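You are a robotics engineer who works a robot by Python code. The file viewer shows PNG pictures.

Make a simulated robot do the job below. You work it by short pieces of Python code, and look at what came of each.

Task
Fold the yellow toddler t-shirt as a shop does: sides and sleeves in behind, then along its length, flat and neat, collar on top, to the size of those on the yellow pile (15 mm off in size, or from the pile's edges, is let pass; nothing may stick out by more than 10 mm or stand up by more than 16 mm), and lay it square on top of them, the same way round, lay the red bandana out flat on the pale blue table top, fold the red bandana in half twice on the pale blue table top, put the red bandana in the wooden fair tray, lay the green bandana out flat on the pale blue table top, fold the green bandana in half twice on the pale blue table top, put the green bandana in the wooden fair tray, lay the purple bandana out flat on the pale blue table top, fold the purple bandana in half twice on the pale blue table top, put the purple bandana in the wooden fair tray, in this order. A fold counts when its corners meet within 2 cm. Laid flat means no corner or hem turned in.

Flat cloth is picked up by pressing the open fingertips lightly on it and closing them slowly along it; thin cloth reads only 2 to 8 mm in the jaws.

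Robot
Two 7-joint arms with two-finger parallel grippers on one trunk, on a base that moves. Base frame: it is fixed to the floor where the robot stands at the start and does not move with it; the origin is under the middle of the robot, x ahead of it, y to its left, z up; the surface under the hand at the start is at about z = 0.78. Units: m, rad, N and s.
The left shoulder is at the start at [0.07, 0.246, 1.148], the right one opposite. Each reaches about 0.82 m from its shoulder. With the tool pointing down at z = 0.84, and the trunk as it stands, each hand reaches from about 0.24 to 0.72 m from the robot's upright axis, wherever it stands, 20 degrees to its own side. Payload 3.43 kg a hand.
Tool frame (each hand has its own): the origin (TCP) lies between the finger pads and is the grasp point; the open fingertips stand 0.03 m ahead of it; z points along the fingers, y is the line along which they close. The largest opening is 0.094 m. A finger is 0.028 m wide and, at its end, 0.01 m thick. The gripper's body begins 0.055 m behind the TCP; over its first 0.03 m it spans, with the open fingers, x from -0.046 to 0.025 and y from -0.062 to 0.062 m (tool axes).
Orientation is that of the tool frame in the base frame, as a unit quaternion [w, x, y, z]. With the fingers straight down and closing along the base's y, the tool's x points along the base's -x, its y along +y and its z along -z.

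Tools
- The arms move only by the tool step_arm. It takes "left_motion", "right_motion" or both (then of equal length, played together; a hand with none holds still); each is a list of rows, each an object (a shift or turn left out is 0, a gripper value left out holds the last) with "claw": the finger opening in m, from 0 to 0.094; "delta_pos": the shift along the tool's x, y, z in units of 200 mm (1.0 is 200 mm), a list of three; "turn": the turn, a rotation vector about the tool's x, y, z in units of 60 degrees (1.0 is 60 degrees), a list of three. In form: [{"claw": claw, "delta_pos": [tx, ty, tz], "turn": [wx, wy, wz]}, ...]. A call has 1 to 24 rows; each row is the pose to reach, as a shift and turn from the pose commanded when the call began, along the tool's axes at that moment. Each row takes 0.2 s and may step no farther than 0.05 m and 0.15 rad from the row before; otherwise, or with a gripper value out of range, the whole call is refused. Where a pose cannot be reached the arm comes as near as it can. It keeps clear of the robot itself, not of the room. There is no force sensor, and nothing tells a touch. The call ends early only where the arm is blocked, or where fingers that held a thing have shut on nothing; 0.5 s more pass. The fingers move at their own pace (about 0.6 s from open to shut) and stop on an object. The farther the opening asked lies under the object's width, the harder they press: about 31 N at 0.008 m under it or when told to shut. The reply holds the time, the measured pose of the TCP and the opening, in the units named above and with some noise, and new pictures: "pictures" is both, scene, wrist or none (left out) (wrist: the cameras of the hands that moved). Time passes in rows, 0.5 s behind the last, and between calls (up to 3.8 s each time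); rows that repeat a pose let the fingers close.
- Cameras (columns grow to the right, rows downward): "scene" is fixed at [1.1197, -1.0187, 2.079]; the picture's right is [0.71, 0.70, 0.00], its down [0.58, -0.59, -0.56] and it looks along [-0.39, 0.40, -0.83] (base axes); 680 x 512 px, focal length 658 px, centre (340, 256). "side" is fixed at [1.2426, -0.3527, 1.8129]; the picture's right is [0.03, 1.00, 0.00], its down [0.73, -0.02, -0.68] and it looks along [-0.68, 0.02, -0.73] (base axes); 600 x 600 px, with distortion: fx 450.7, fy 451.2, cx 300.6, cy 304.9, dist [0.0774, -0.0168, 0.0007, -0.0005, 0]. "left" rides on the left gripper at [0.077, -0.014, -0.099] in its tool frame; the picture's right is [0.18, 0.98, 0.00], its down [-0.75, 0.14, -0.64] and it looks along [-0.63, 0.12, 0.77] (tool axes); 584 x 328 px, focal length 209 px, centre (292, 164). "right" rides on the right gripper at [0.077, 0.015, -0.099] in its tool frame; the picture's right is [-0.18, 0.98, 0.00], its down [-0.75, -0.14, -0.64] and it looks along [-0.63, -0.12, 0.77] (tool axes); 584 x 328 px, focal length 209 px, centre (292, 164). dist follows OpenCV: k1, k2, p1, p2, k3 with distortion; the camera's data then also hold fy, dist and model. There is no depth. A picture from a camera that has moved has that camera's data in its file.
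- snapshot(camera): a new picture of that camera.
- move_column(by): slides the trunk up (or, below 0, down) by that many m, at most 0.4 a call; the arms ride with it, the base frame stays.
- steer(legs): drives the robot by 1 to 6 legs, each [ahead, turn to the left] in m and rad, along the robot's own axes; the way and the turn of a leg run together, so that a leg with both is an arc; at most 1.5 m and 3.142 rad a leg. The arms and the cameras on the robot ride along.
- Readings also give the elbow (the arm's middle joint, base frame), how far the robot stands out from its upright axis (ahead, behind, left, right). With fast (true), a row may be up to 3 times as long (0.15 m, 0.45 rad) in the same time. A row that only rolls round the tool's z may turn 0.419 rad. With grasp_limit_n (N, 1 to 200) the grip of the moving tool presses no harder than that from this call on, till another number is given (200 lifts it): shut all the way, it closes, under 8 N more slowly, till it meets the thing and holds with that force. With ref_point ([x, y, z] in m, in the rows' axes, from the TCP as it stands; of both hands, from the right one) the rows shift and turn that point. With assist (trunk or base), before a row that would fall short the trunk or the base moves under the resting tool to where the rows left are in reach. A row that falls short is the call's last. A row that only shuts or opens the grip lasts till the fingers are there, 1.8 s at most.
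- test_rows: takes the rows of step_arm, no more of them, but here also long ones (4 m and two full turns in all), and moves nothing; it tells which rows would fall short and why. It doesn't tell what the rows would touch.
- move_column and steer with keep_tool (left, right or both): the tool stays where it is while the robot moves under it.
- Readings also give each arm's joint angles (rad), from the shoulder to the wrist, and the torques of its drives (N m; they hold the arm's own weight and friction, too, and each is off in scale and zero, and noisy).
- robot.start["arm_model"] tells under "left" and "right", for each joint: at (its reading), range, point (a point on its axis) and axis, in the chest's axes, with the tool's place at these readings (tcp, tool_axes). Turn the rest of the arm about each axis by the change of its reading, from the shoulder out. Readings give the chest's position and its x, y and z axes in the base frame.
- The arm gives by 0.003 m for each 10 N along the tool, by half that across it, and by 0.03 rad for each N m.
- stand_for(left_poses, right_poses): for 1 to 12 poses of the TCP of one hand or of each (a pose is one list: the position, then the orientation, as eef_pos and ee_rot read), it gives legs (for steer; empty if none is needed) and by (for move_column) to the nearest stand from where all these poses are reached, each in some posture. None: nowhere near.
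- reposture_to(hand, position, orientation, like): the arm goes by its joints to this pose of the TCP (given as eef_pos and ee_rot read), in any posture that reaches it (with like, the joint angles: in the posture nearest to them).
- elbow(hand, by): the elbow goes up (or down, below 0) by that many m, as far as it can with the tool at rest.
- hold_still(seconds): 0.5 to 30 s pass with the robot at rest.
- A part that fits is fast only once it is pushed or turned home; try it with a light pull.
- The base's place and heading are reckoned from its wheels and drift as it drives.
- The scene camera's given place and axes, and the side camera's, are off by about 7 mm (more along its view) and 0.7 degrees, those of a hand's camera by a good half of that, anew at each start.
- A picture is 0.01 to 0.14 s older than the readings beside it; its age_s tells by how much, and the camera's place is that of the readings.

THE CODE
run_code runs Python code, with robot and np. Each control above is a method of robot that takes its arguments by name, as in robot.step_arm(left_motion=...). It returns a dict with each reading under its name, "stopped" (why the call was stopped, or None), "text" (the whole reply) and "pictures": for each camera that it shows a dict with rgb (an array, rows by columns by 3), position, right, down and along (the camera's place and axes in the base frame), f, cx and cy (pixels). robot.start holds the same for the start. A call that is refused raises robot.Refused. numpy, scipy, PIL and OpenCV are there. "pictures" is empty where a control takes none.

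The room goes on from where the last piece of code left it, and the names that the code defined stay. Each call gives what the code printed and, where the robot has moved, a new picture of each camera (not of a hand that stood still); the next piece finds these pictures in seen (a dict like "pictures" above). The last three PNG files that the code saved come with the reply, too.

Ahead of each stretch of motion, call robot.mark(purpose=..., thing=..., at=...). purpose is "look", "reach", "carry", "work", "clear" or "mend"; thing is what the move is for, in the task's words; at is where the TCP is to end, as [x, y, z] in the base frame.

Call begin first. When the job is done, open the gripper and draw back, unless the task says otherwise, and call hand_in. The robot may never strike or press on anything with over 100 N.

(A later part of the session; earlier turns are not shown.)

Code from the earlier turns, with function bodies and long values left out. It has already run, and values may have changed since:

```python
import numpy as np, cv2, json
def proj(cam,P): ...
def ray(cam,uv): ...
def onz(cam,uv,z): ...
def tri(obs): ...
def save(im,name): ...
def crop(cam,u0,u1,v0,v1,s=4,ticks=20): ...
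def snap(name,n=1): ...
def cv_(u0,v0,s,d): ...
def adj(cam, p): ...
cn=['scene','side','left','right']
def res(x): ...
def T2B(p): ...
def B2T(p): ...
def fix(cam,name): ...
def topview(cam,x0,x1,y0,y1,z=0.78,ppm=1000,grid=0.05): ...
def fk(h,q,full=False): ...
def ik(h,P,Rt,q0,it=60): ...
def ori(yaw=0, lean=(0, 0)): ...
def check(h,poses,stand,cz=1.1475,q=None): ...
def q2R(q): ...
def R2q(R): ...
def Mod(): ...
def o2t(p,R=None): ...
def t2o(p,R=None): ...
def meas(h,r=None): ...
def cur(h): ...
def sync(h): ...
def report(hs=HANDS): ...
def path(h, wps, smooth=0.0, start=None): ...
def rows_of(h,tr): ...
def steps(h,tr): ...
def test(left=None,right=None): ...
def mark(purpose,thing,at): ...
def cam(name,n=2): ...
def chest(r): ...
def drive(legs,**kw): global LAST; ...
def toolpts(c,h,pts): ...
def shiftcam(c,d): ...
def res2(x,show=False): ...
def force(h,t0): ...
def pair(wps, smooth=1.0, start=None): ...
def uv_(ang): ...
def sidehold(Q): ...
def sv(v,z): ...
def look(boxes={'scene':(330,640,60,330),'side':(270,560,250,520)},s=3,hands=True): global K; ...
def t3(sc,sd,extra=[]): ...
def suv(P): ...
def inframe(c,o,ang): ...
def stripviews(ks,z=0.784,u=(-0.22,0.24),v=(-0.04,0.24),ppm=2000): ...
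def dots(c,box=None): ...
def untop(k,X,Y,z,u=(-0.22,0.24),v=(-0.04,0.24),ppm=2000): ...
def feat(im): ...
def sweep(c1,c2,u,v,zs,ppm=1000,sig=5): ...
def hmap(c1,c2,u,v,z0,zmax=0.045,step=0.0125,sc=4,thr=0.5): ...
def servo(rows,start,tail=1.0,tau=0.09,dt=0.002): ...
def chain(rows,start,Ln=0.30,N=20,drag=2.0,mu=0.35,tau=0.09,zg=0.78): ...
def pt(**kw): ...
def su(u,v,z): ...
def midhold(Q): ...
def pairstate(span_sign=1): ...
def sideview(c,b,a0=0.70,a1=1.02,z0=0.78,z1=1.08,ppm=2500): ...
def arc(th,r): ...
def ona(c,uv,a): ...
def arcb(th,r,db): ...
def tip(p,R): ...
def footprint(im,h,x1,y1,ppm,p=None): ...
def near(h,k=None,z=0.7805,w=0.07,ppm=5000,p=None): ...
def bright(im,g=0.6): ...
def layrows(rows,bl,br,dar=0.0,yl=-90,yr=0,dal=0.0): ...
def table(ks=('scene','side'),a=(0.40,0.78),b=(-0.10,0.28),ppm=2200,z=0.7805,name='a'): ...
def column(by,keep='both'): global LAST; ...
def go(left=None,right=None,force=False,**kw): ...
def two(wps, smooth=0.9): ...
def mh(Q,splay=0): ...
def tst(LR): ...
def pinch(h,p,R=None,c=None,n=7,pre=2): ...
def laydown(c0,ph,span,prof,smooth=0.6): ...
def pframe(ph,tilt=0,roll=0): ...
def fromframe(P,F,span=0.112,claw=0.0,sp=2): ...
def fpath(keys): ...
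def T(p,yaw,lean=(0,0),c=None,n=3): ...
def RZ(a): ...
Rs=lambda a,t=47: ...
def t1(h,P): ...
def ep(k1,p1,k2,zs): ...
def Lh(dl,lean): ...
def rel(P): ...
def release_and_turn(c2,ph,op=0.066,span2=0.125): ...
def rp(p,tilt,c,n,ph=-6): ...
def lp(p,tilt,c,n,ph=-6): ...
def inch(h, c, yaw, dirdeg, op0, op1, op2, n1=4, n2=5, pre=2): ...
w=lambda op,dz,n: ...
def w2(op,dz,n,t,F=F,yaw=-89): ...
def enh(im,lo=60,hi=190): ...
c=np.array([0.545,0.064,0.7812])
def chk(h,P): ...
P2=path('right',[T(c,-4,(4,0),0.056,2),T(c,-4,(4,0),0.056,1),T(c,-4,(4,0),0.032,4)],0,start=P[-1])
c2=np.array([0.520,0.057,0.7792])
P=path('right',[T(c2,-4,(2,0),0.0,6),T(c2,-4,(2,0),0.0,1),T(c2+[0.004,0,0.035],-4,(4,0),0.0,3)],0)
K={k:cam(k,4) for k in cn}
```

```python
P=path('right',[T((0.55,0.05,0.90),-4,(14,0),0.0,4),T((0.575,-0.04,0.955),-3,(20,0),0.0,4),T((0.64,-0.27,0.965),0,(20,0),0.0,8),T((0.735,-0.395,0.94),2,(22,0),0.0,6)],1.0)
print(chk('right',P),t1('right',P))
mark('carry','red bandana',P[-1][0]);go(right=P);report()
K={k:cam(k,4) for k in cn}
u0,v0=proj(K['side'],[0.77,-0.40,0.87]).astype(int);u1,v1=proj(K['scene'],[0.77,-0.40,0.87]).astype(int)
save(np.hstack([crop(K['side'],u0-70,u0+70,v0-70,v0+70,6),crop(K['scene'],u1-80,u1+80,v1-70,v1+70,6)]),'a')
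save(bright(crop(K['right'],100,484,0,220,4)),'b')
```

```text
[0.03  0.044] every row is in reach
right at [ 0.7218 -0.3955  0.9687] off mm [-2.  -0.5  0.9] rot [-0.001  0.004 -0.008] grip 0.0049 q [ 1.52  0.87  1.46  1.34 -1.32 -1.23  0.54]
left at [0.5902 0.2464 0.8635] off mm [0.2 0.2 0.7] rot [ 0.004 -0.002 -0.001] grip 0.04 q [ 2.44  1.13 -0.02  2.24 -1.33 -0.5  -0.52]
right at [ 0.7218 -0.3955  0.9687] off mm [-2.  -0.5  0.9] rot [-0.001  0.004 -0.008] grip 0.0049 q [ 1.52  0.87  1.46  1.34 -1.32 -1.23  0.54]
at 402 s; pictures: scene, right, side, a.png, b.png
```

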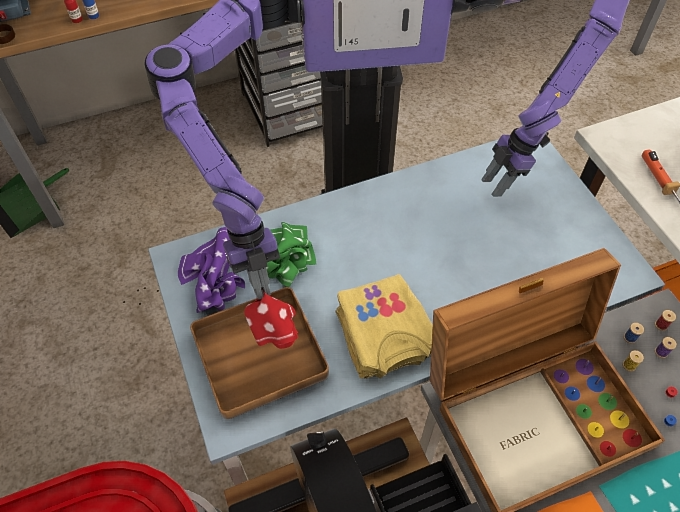

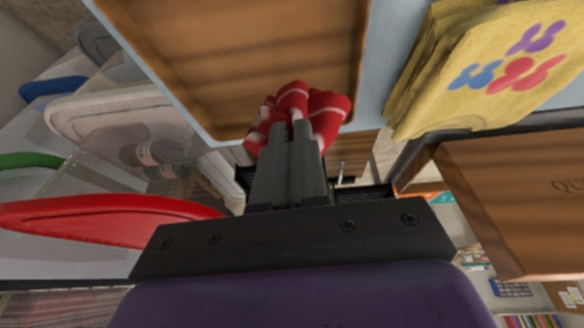

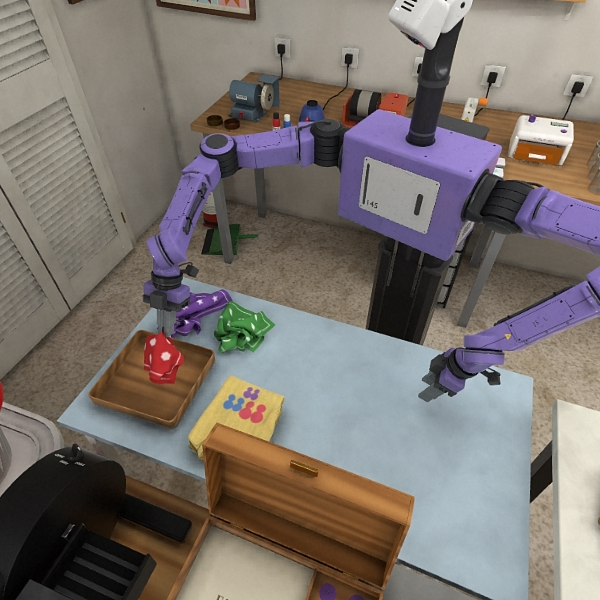

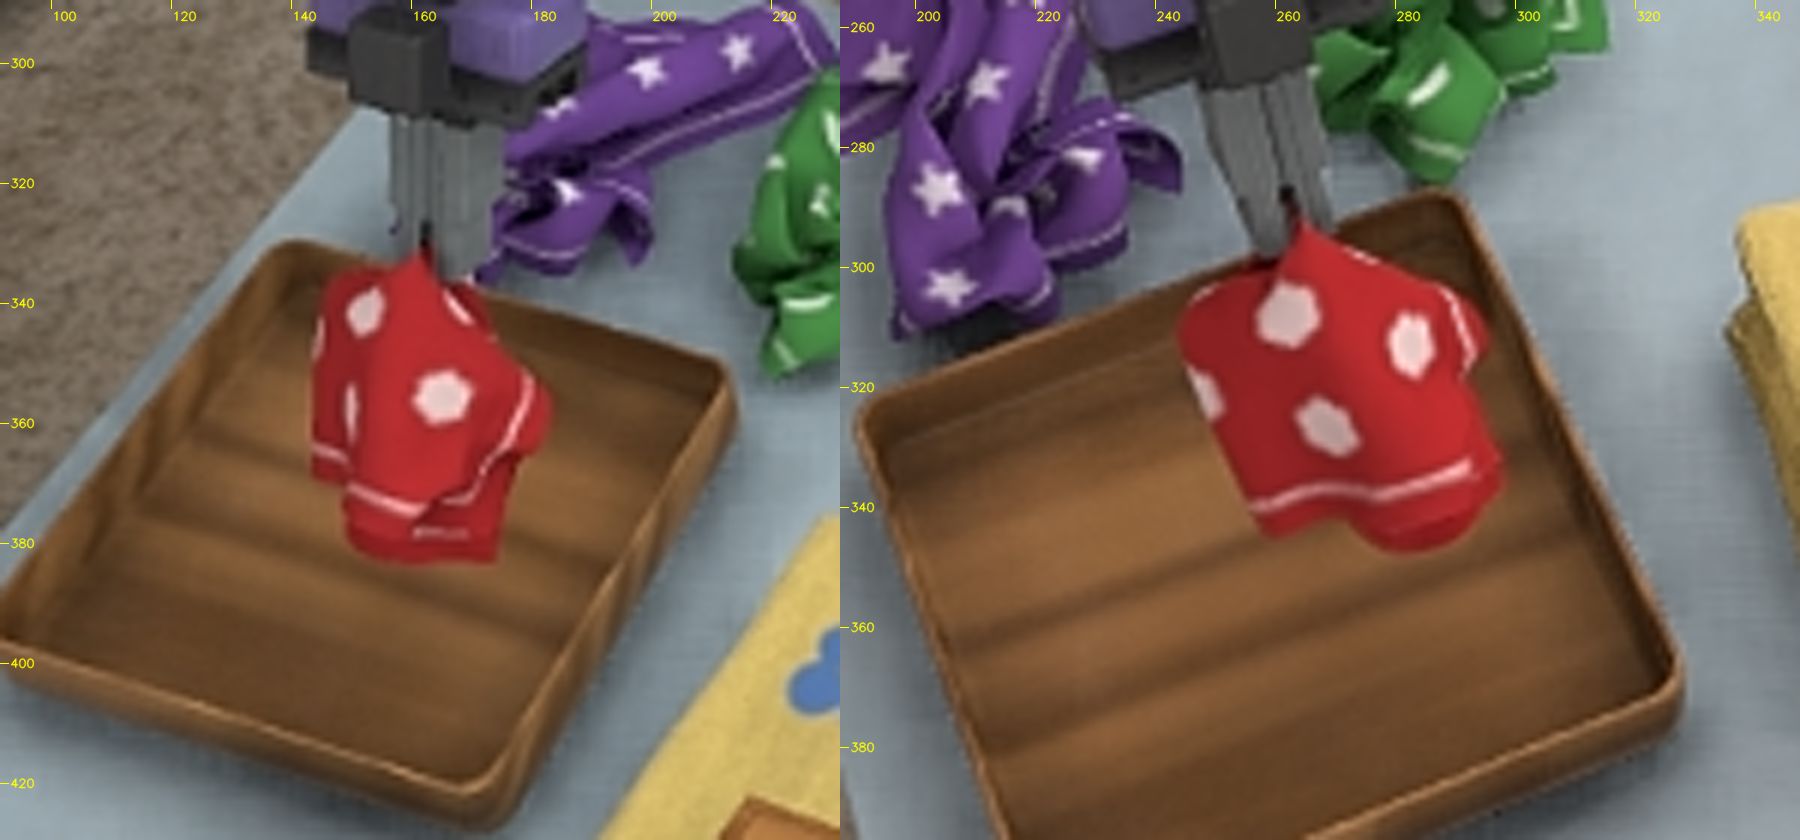

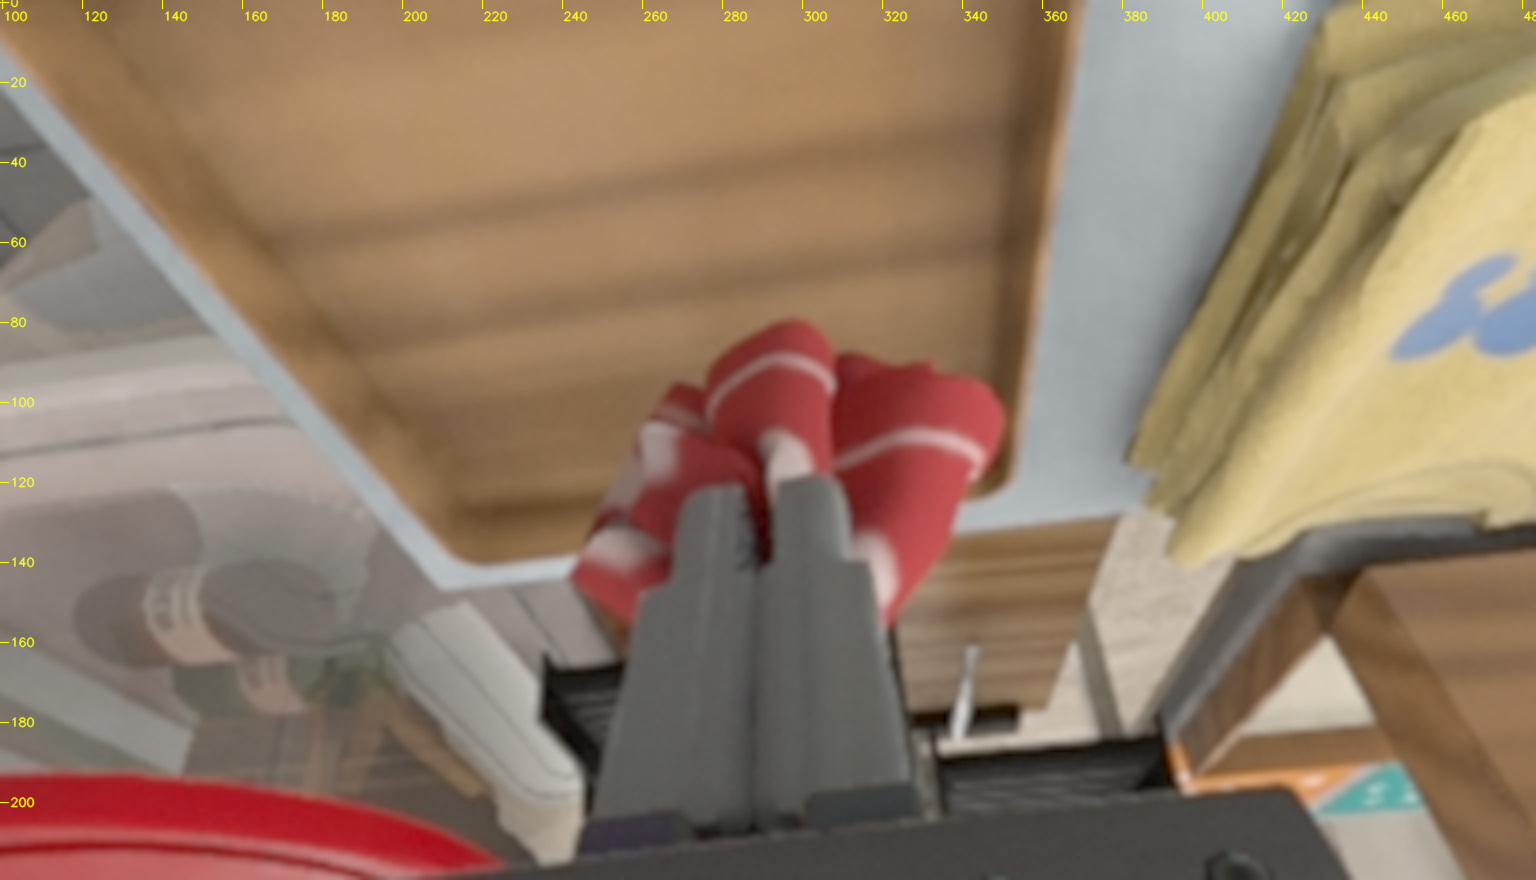

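```python
S,C_,R_=K['side'],K['scene'],K['right']
for n,o in dict(C3=[(S,(174,383)),(C_,(297.5,335)),(R_,(332,91))],M=[(S,(143.5,370)),(C_,(259,345)),(R_,(268,96))],lobe=[(S,(183,358)),(C_,(295,311)),(R_,(350,103))],front=[(S,(150,379)),(C_,(280,347))],dotA=[(S,(165,356)),(C_,(282.5,313))],dotB=[(S,(152.5,341)),(C_,(262,308))],dotC=[(S,(150,358)),(C_,(269,327))]).items():
    print(n,*tri(o))
for z in(0.86,0.875,0.89):print(z,onz(R_,(298,80),z),onz(R_,(276,97),z),onz(R_,(308,90),z))
print(R_['position'])
```

```text
C3 [ 0.79706292 -0.34997166  0.83831045] [array([ 2.1, -0.4]), array([-1.2,  1.3]), array([-0.5,  2.3])]
M [ 0.79199292 -0.43283387  0.84227864] [array([5. , 0.2]), array([-1. ,  1.6]), array([-5. ,  5.8])]
lobe [ 0.7619719  -0.34084767  0.89211491] [array([-0.1,  2.3]), array([-1.7, -2.2]), array([0.5, 1.1])]
front [ 0.82850796 -0.39359752  0.87703159] [array([ 0.1, -0.4]), array([0.2, 0.4])]
dotA [ 0.78353838 -0.36878564  0.92579943] [array([ 0.2, -0.5]), array([0.2, 0.6])]
dotB [ 0.77075702 -0.40558189  0.95053948] [array([ 0.1, -0.2]), array([0.1, 0.3])]
dotC [ 0.79804287 -0.40331158  0.91767417] [array([ 0. , -0.1]), array([0. , 0.1])]
0.86 [ 0.75336765 -0.38700783  0.86      ] [ 0.77099768 -0.412697    0.86      ] [ 0.76755255 -0.37808195  0.86      ]
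0.875 [ 0.74108319 -0.38655602  0.875     ] [ 0.75717539 -0.41000436  0.875     ] [ 0.75403077 -0.37840873  0.875     ]
0.89 [ 0.72879874 -0.3861042   0.89      ] [ 0.74335309 -0.40731172  0.89      ] [ 0.74050899 -0.3787355   0.89      ]
[ 0.61253671 -0.38182815  1.03196237]
at 402 s; pictures: none, as the robot has not moved
```

```python
P=path('right',[T((0.778,-0.405,0.895),2,(26,18),0.0,5),T((0.752,-0.412,0.868),2,(24,22),0.0,3)],0.5)
print(chk('right',P),t1('right',P))
go(right=P);report()
def trayview(z=0.85,s=6):
    global K
    K={k:cam(k,4) for k in cn}
    u0,v0=proj(K['side'],[0.77,-0.42,z]).astype(int);u1,v1=proj(K['scene'],[0.77,-0.42,z]).astype(int)
    save(np.hstack([crop(K['side'],u0-70,u0+70,v0-70,v0+70,s),crop(K['scene'],u1-80,u1+80,v1-70,v1+70,s)]),'a')
    save(bright(crop(K['right'],130,454,20,220,4)),'b')
trayview(0.83)
```

```text
[0.013 0.064] every row is in reach
right at [ 0.7381 -0.4232  0.8945] off mm [-2.  -0.2  1.2] rot [-0.006 -0.003 -0.009] grip 0.0049 q [ 1.24  0.71  1.71  0.8  -0.84 -1.22 -0.08]
left at [0.5901 0.2464 0.8635] off mm [0.1 0.1 0.7] rot [ 0.004 -0.002 -0.001] grip 0.04 q [ 2.44  1.13 -0.02  2.24 -1.32 -0.5  -0.52]
right at [ 0.7381 -0.4232  0.8945] off mm [-2.  -0.2  1.2] rot [-0.006 -0.003 -0.009] grip 0.0049 q [ 1.24  0.71  1.71  0.8  -0.84 -1.22 -0.08]
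at 405 s; pictures: scene, right, side, a.png, b.png
```

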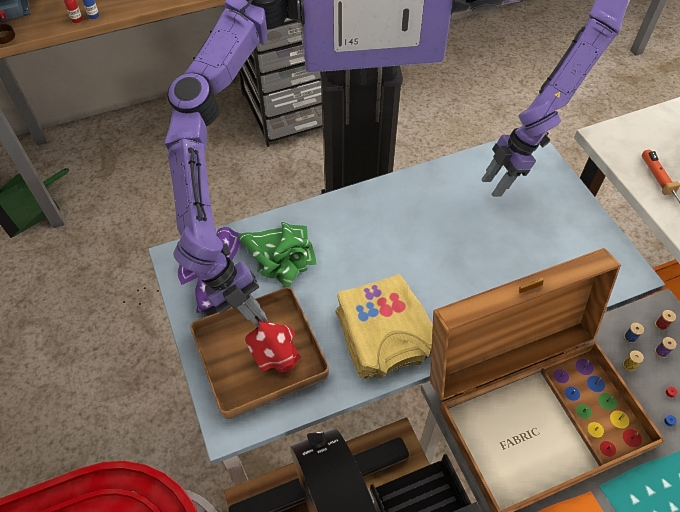

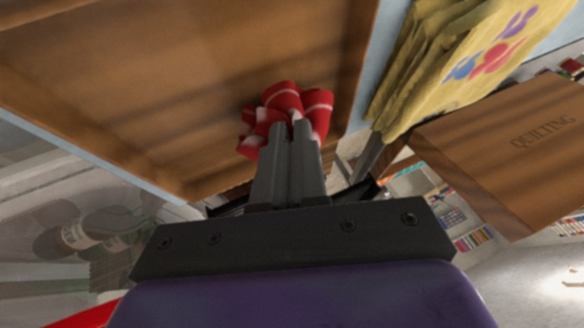

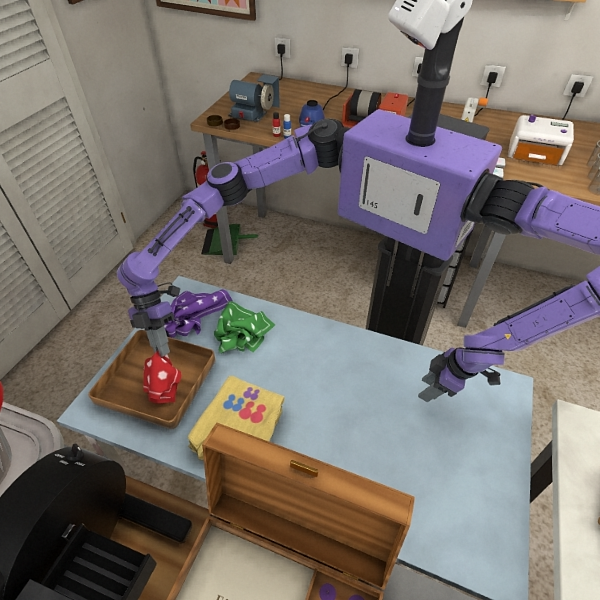

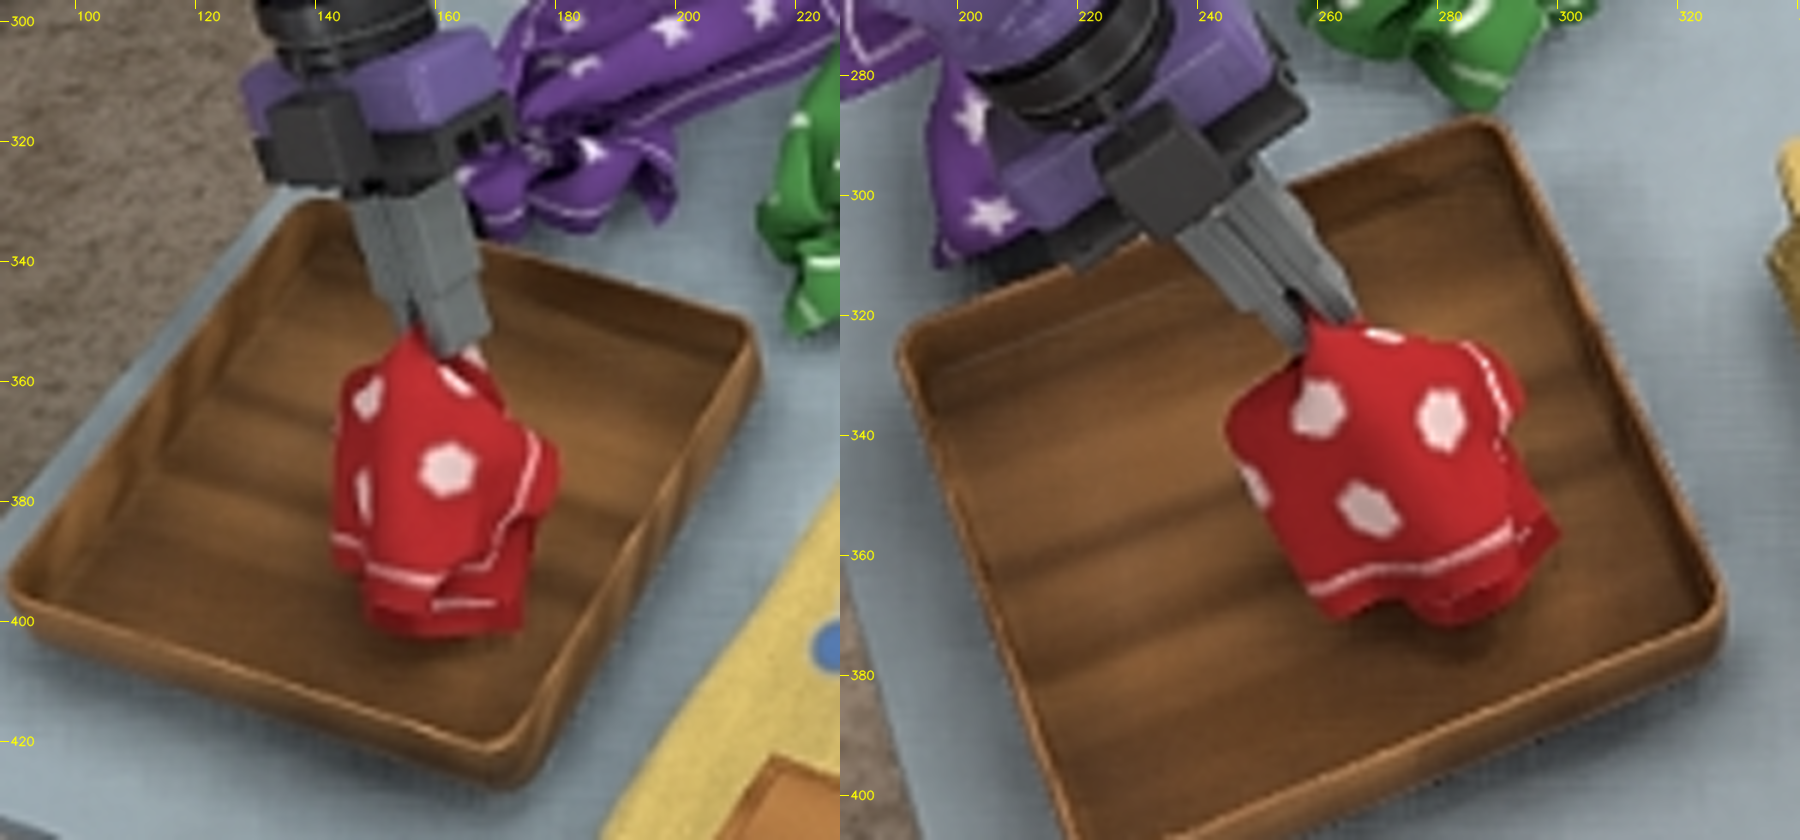

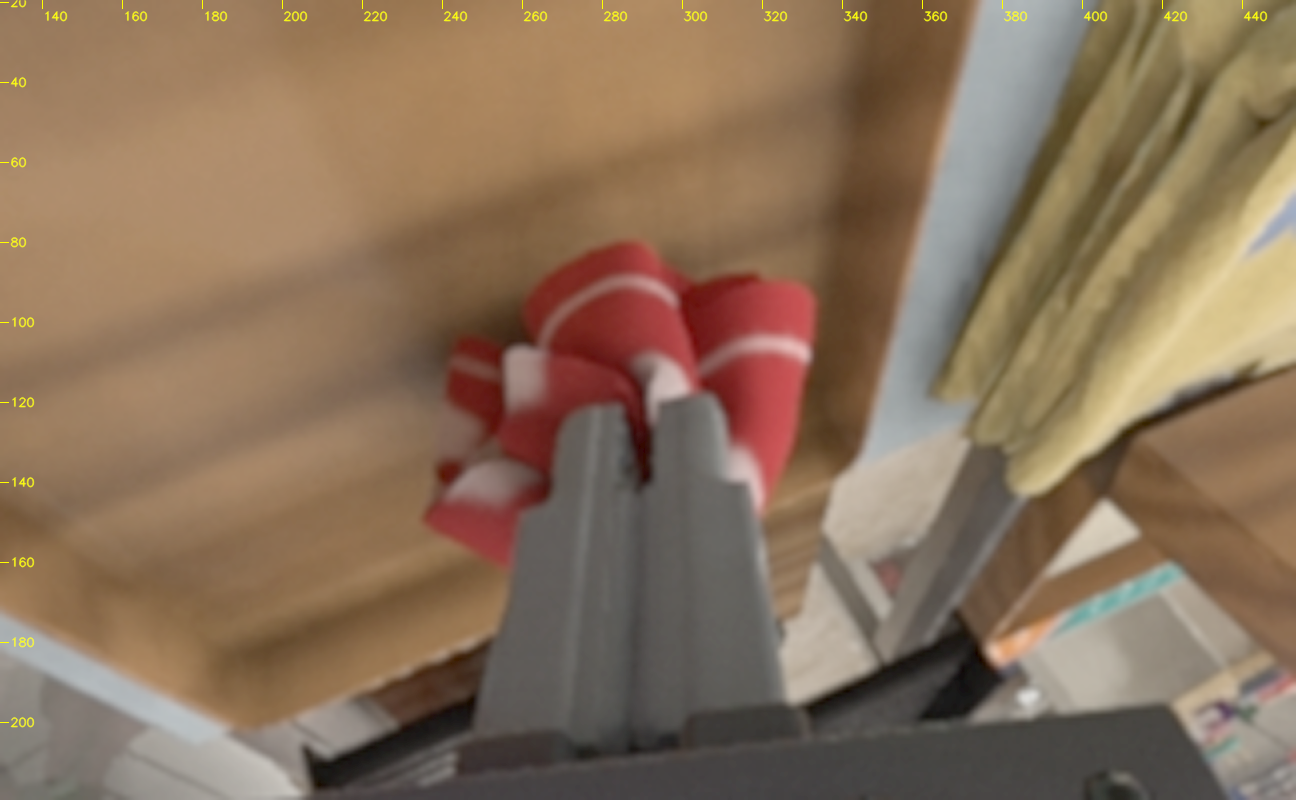

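```python
P=path('right',[T((0.712,-0.405,0.857),12,(16,24),0.0,3),T((0.704,-0.44,0.826),14,(12,24),0.0,3)],0.4)
print(chk('right',P),t1('right',P))
go(right=P);report()
trayview(0.81)
```

```text
[0.016 0.066] every row is in reach
right at [ 0.6952 -0.4525  0.854 ] off mm [-2.8 -0.4  1.2] rot [ 0.    -0.003 -0.005] grip 0.0049 q [ 1.22  0.54  1.7   0.39 -0.69 -1.54 -0.37]
left at [0.59   0.2465 0.8636] off mm [0.  0.2 0.8] rot [ 0.004 -0.002 -0.001] grip 0.04 q [ 2.44  1.13 -0.02  2.24 -1.33 -0.5  -0.52]
right at [ 0.6952 -0.4525  0.854 ] off mm [-2.8 -0.4  1.2] rot [ 0.    -0.003 -0.005] grip 0.0049 q [ 1.22  0.54  1.7   0.39 -0.69 -1.54 -0.37]
at 406 s; pictures: scene, right, side, a.png, b.png
```

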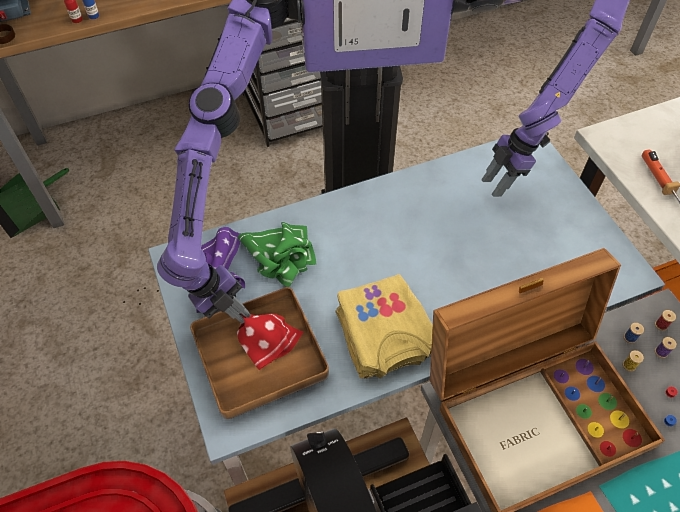

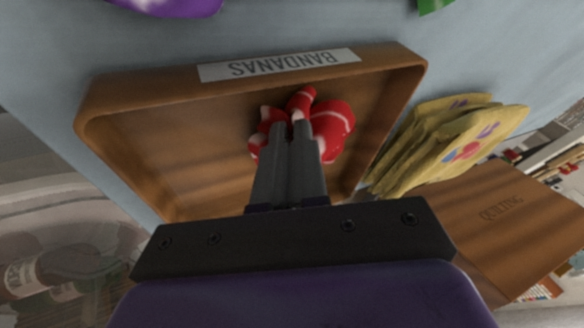

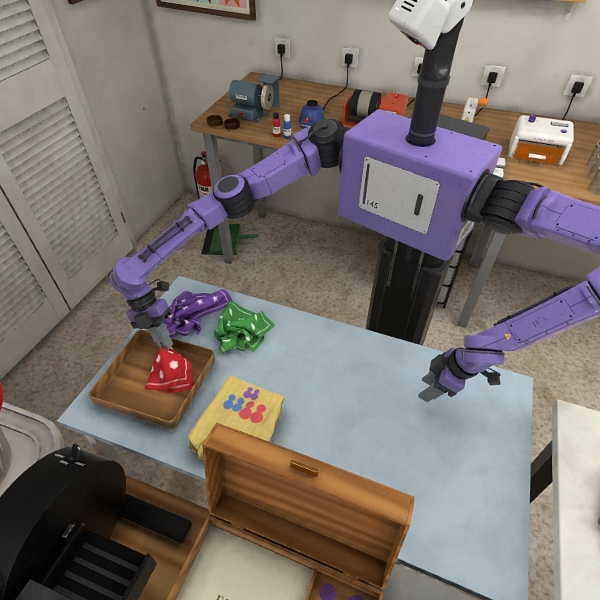

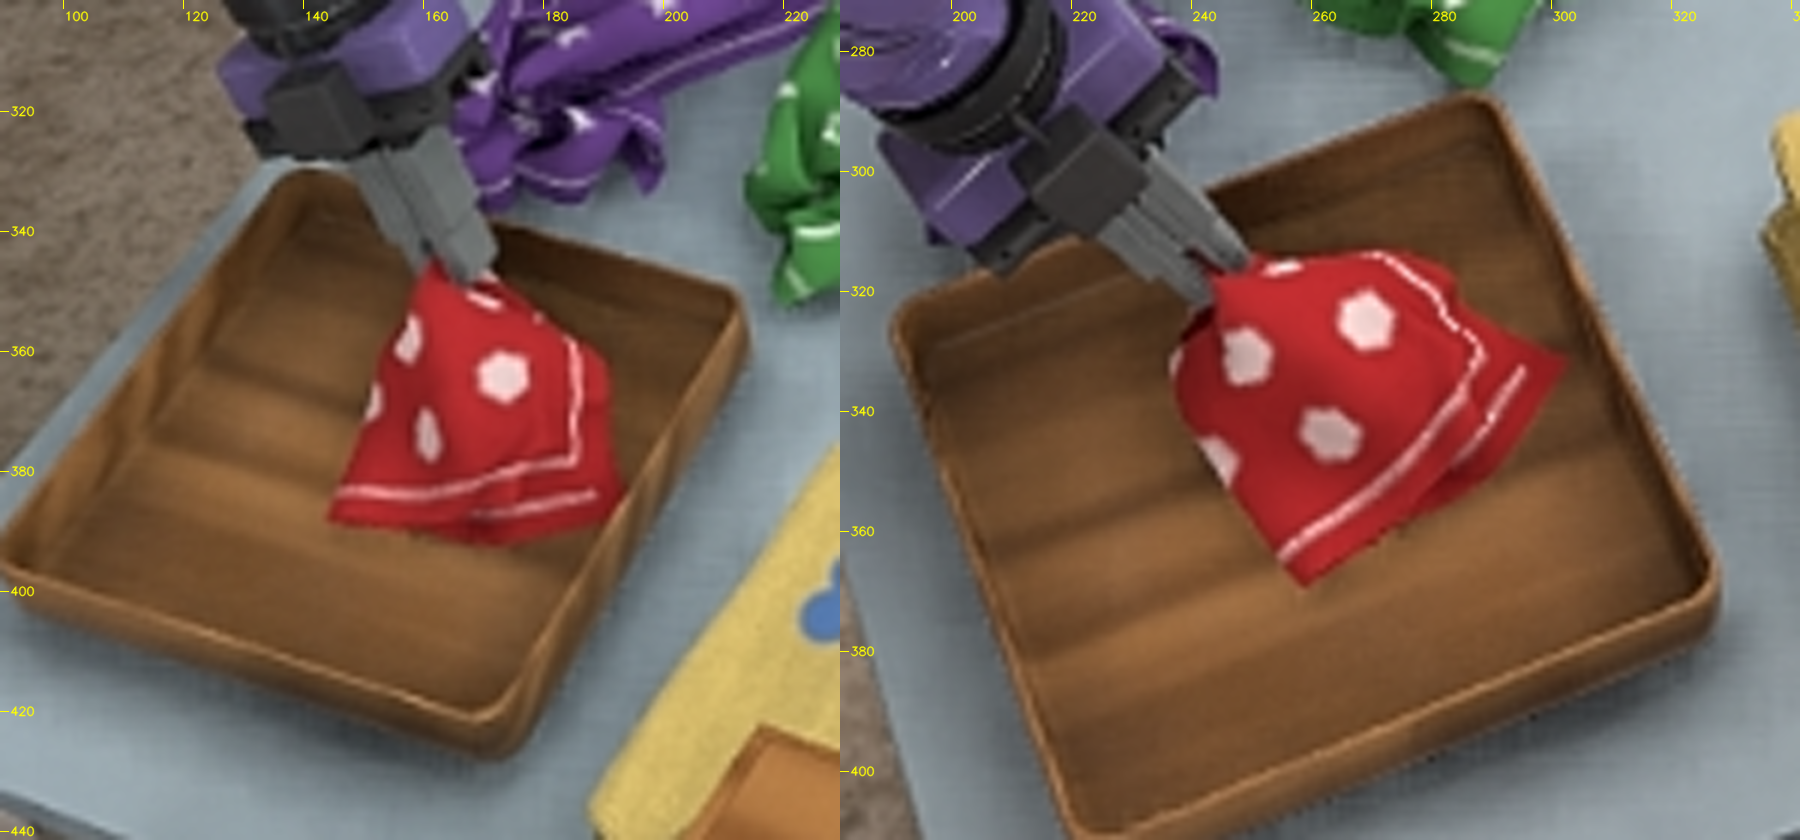

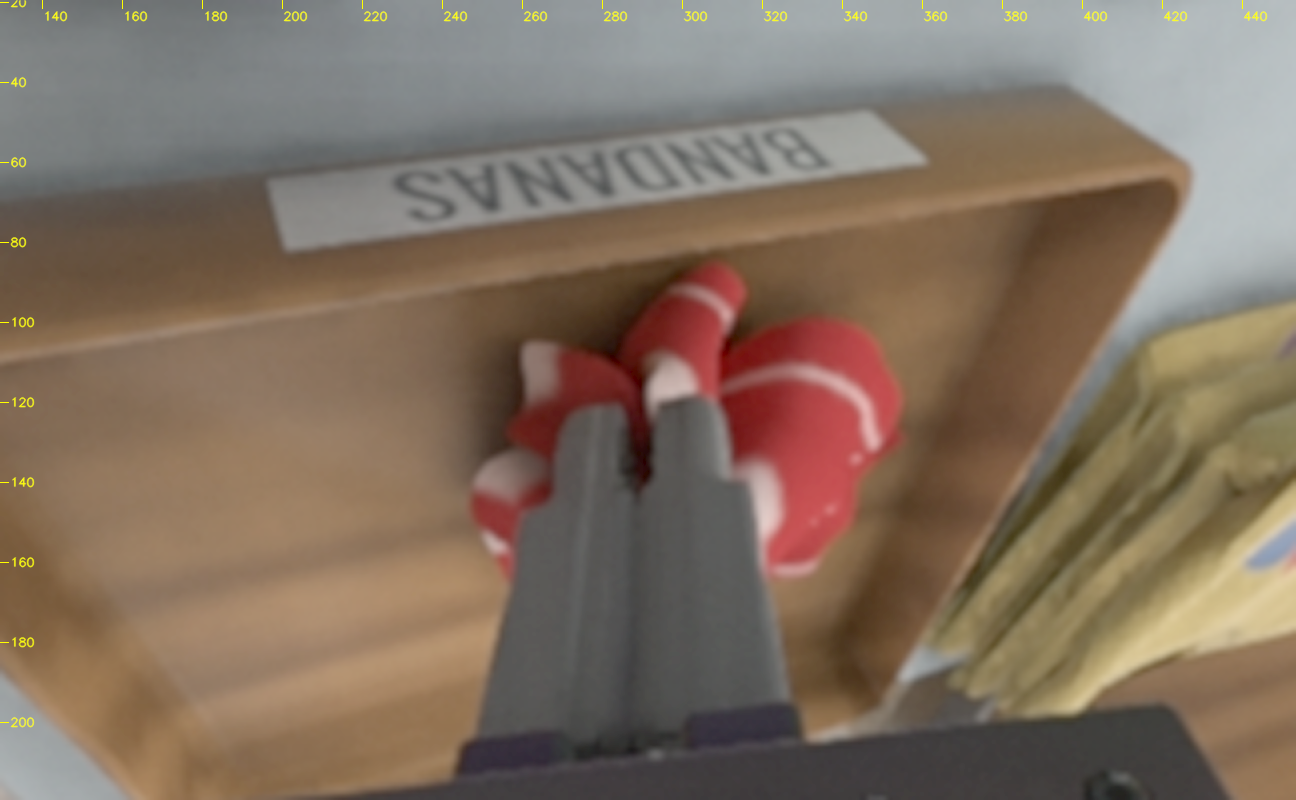

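```python
P=path('right',[T((0.716,-0.46,0.812),24,(13,12),0.0,3),T((0.722,-0.464,0.797),28,(11,4),0.0,2)],0.4)
print(chk('right',P),t1('right',P))
go(right=P);report()
trayview(0.81)
table(('scene','side','right'),a=(0.66,0.90),b=(-0.55,-0.31),ppm=2400,z=0.79,name='c')
```

```text
[0.008 0.096] every row is in reach
right at [ 0.7137 -0.467   0.8275] off mm [-2.6 -1.   1.1] rot [ 0.    -0.001 -0.002] grip 0.0046 q [ 1.26  0.54  1.48  0.53 -1.01 -1.24 -0.48]
left at [0.59   0.2465 0.8636] off mm [0.  0.2 0.8] rot [ 0.004 -0.002 -0.001] grip 0.04 q [ 2.44  1.13 -0.02  2.24 -1.32 -0.5  -0.52]
right at [ 0.7137 -0.467   0.8275] off mm [-2.6 -1.   1.1] rot [ 0.    -0.001 -0.002] grip 0.0046 q [ 1.26  0.54  1.48  0.53 -1.01 -1.24 -0.48]
at 408 s; pictures: scene, right, side, a.png, b.png, c.png
```

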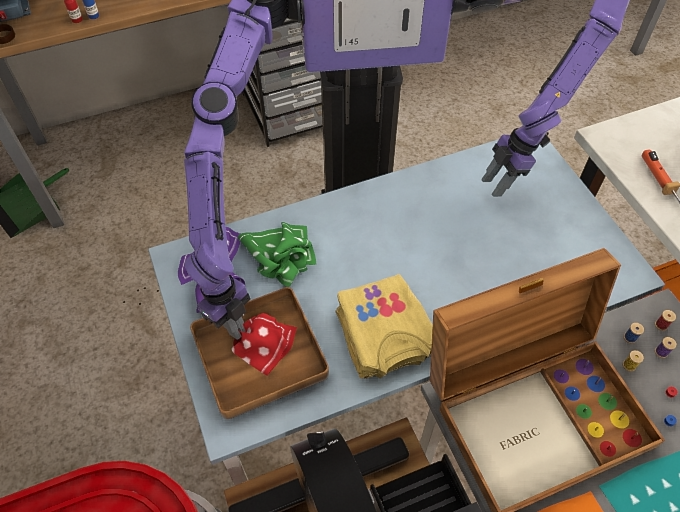

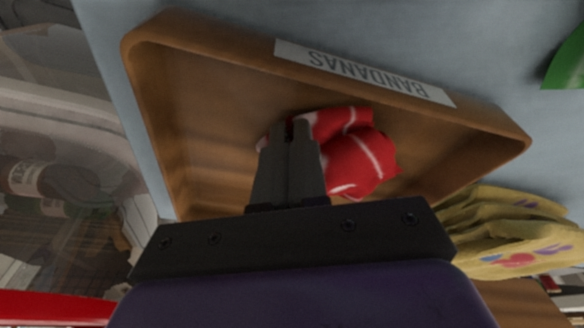

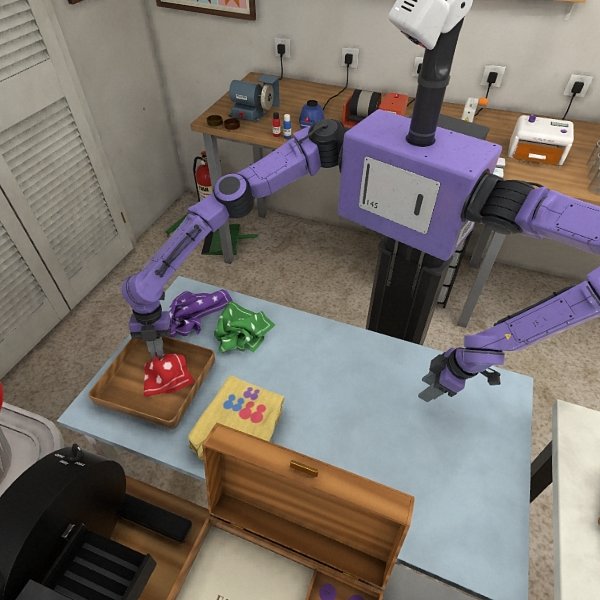

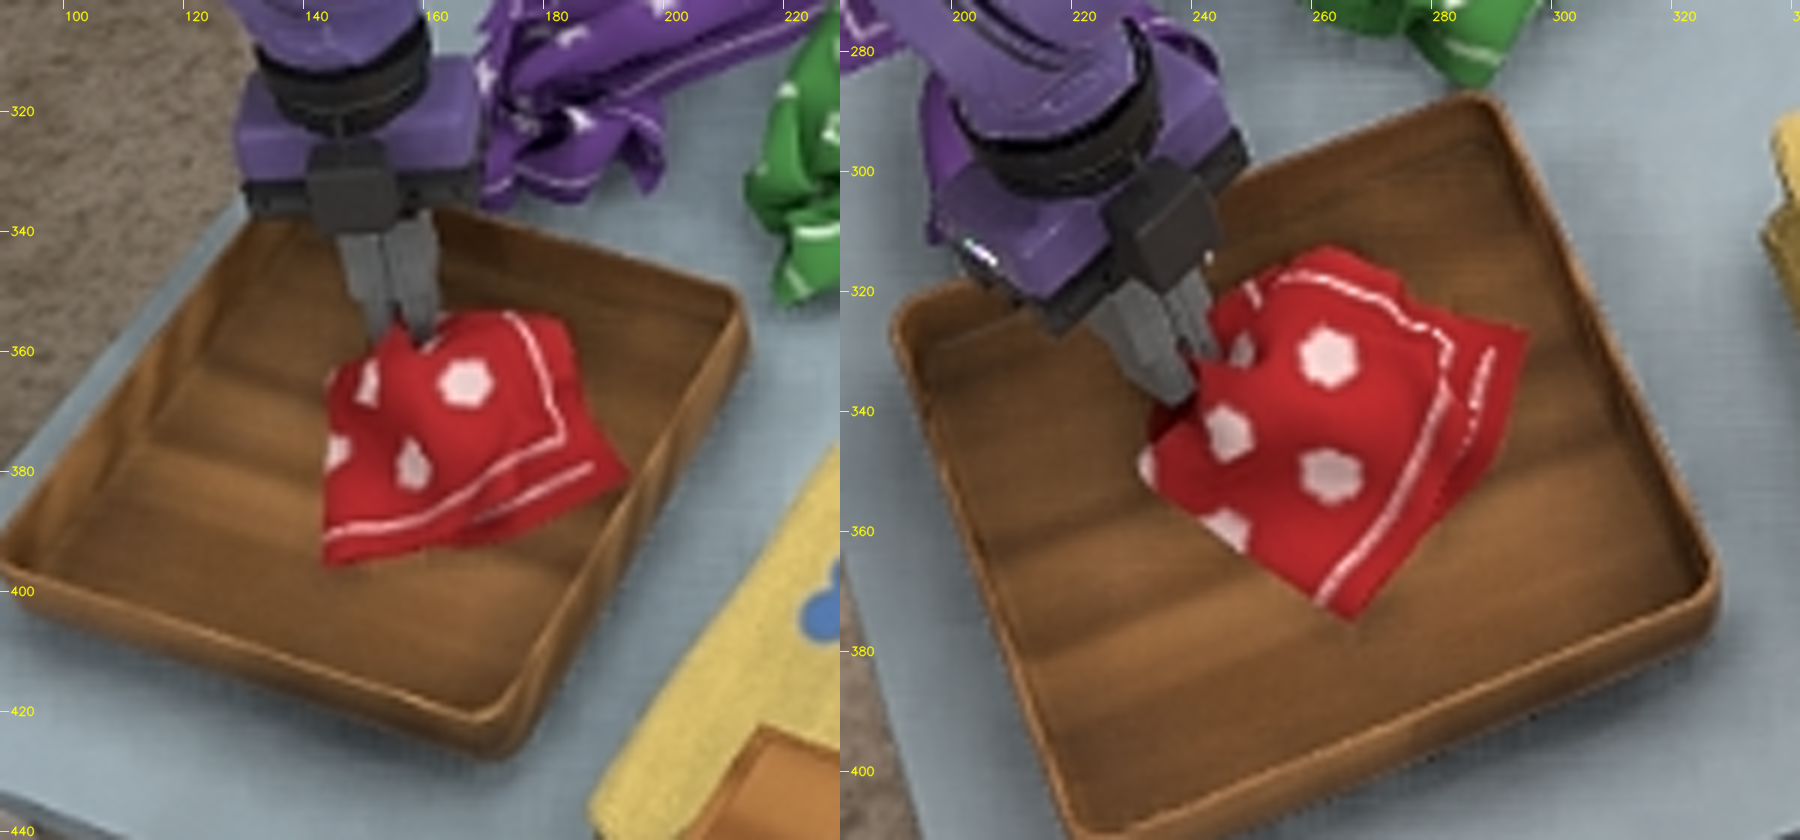

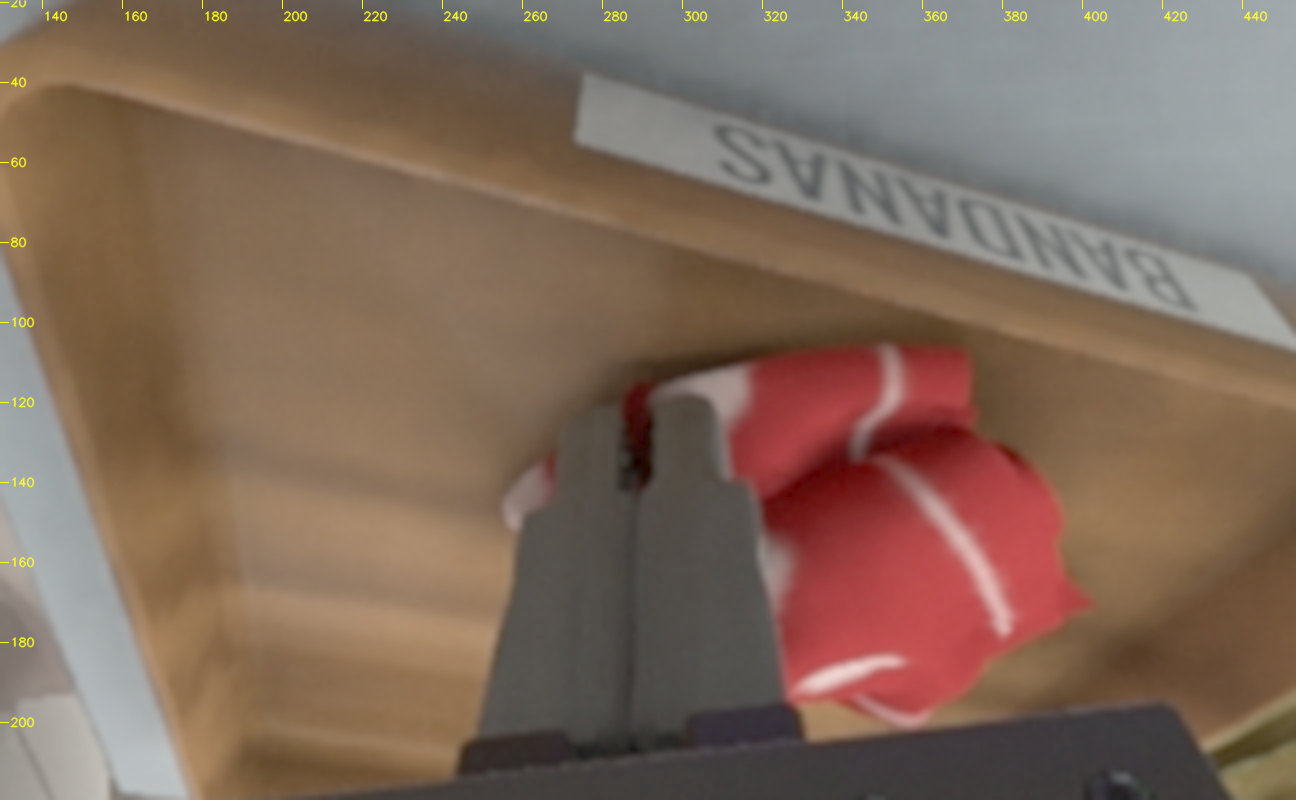

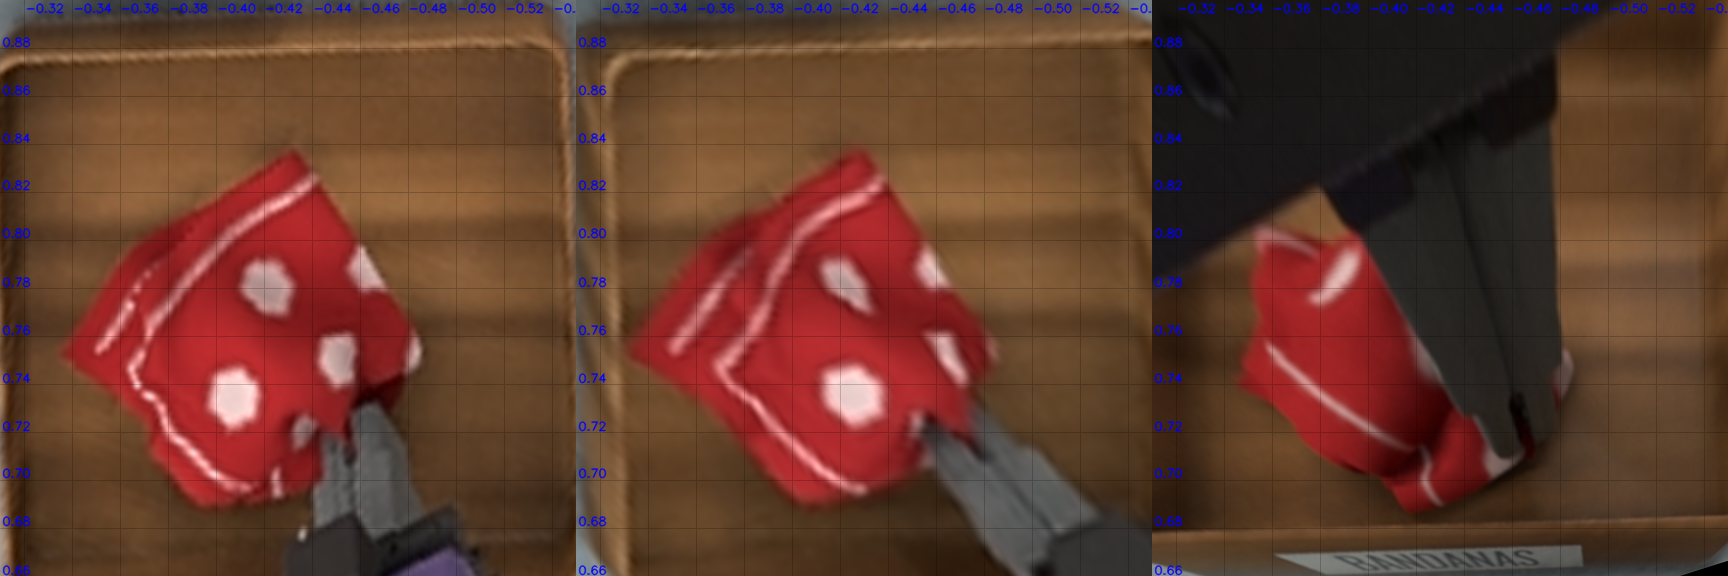

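```python
P=path('right',[T((0.745,-0.462,0.821),16,(16,-10),0.0,4),T((0.728,-0.436,0.803),14,(12,-12),0.0,2),T((0.722,-0.428,0.795),14,(9,-4),0.0,2)],0.3)
print(chk('right',P),t1('right',P))
go(right=P);report()
trayview(0.81)
table(('scene','side','right'),a=(0.66,0.90),b=(-0.55,-0.31),ppm=2400,z=0.79,name='c')
```

```text
[0.018 0.079] every row is in reach
right at [ 0.7159 -0.4259  0.8255] off mm [-1.4 -0.   0.9] rot [-0.002 -0.    -0.001] grip 0.0046 q [ 1.34  0.58  1.34  0.83 -1.22 -1.19  0.1 ]
left at [0.5902 0.2466 0.8635] off mm [0.2 0.4 0.7] rot [ 0.001 -0.002 -0.001] grip 0.04 q [ 2.45  1.13 -0.02  2.24 -1.32 -0.5  -0.52]
right at [ 0.7159 -0.4259  0.8255] off mm [-1.4 -0.   0.9] rot [-0.002 -0.    -0.001] grip 0.0046 q [ 1.34  0.58  1.34  0.83 -1.22 -1.19  0.1 ]
at 410 s; pictures: scene, right, side, a.png, b.png, c.png
```

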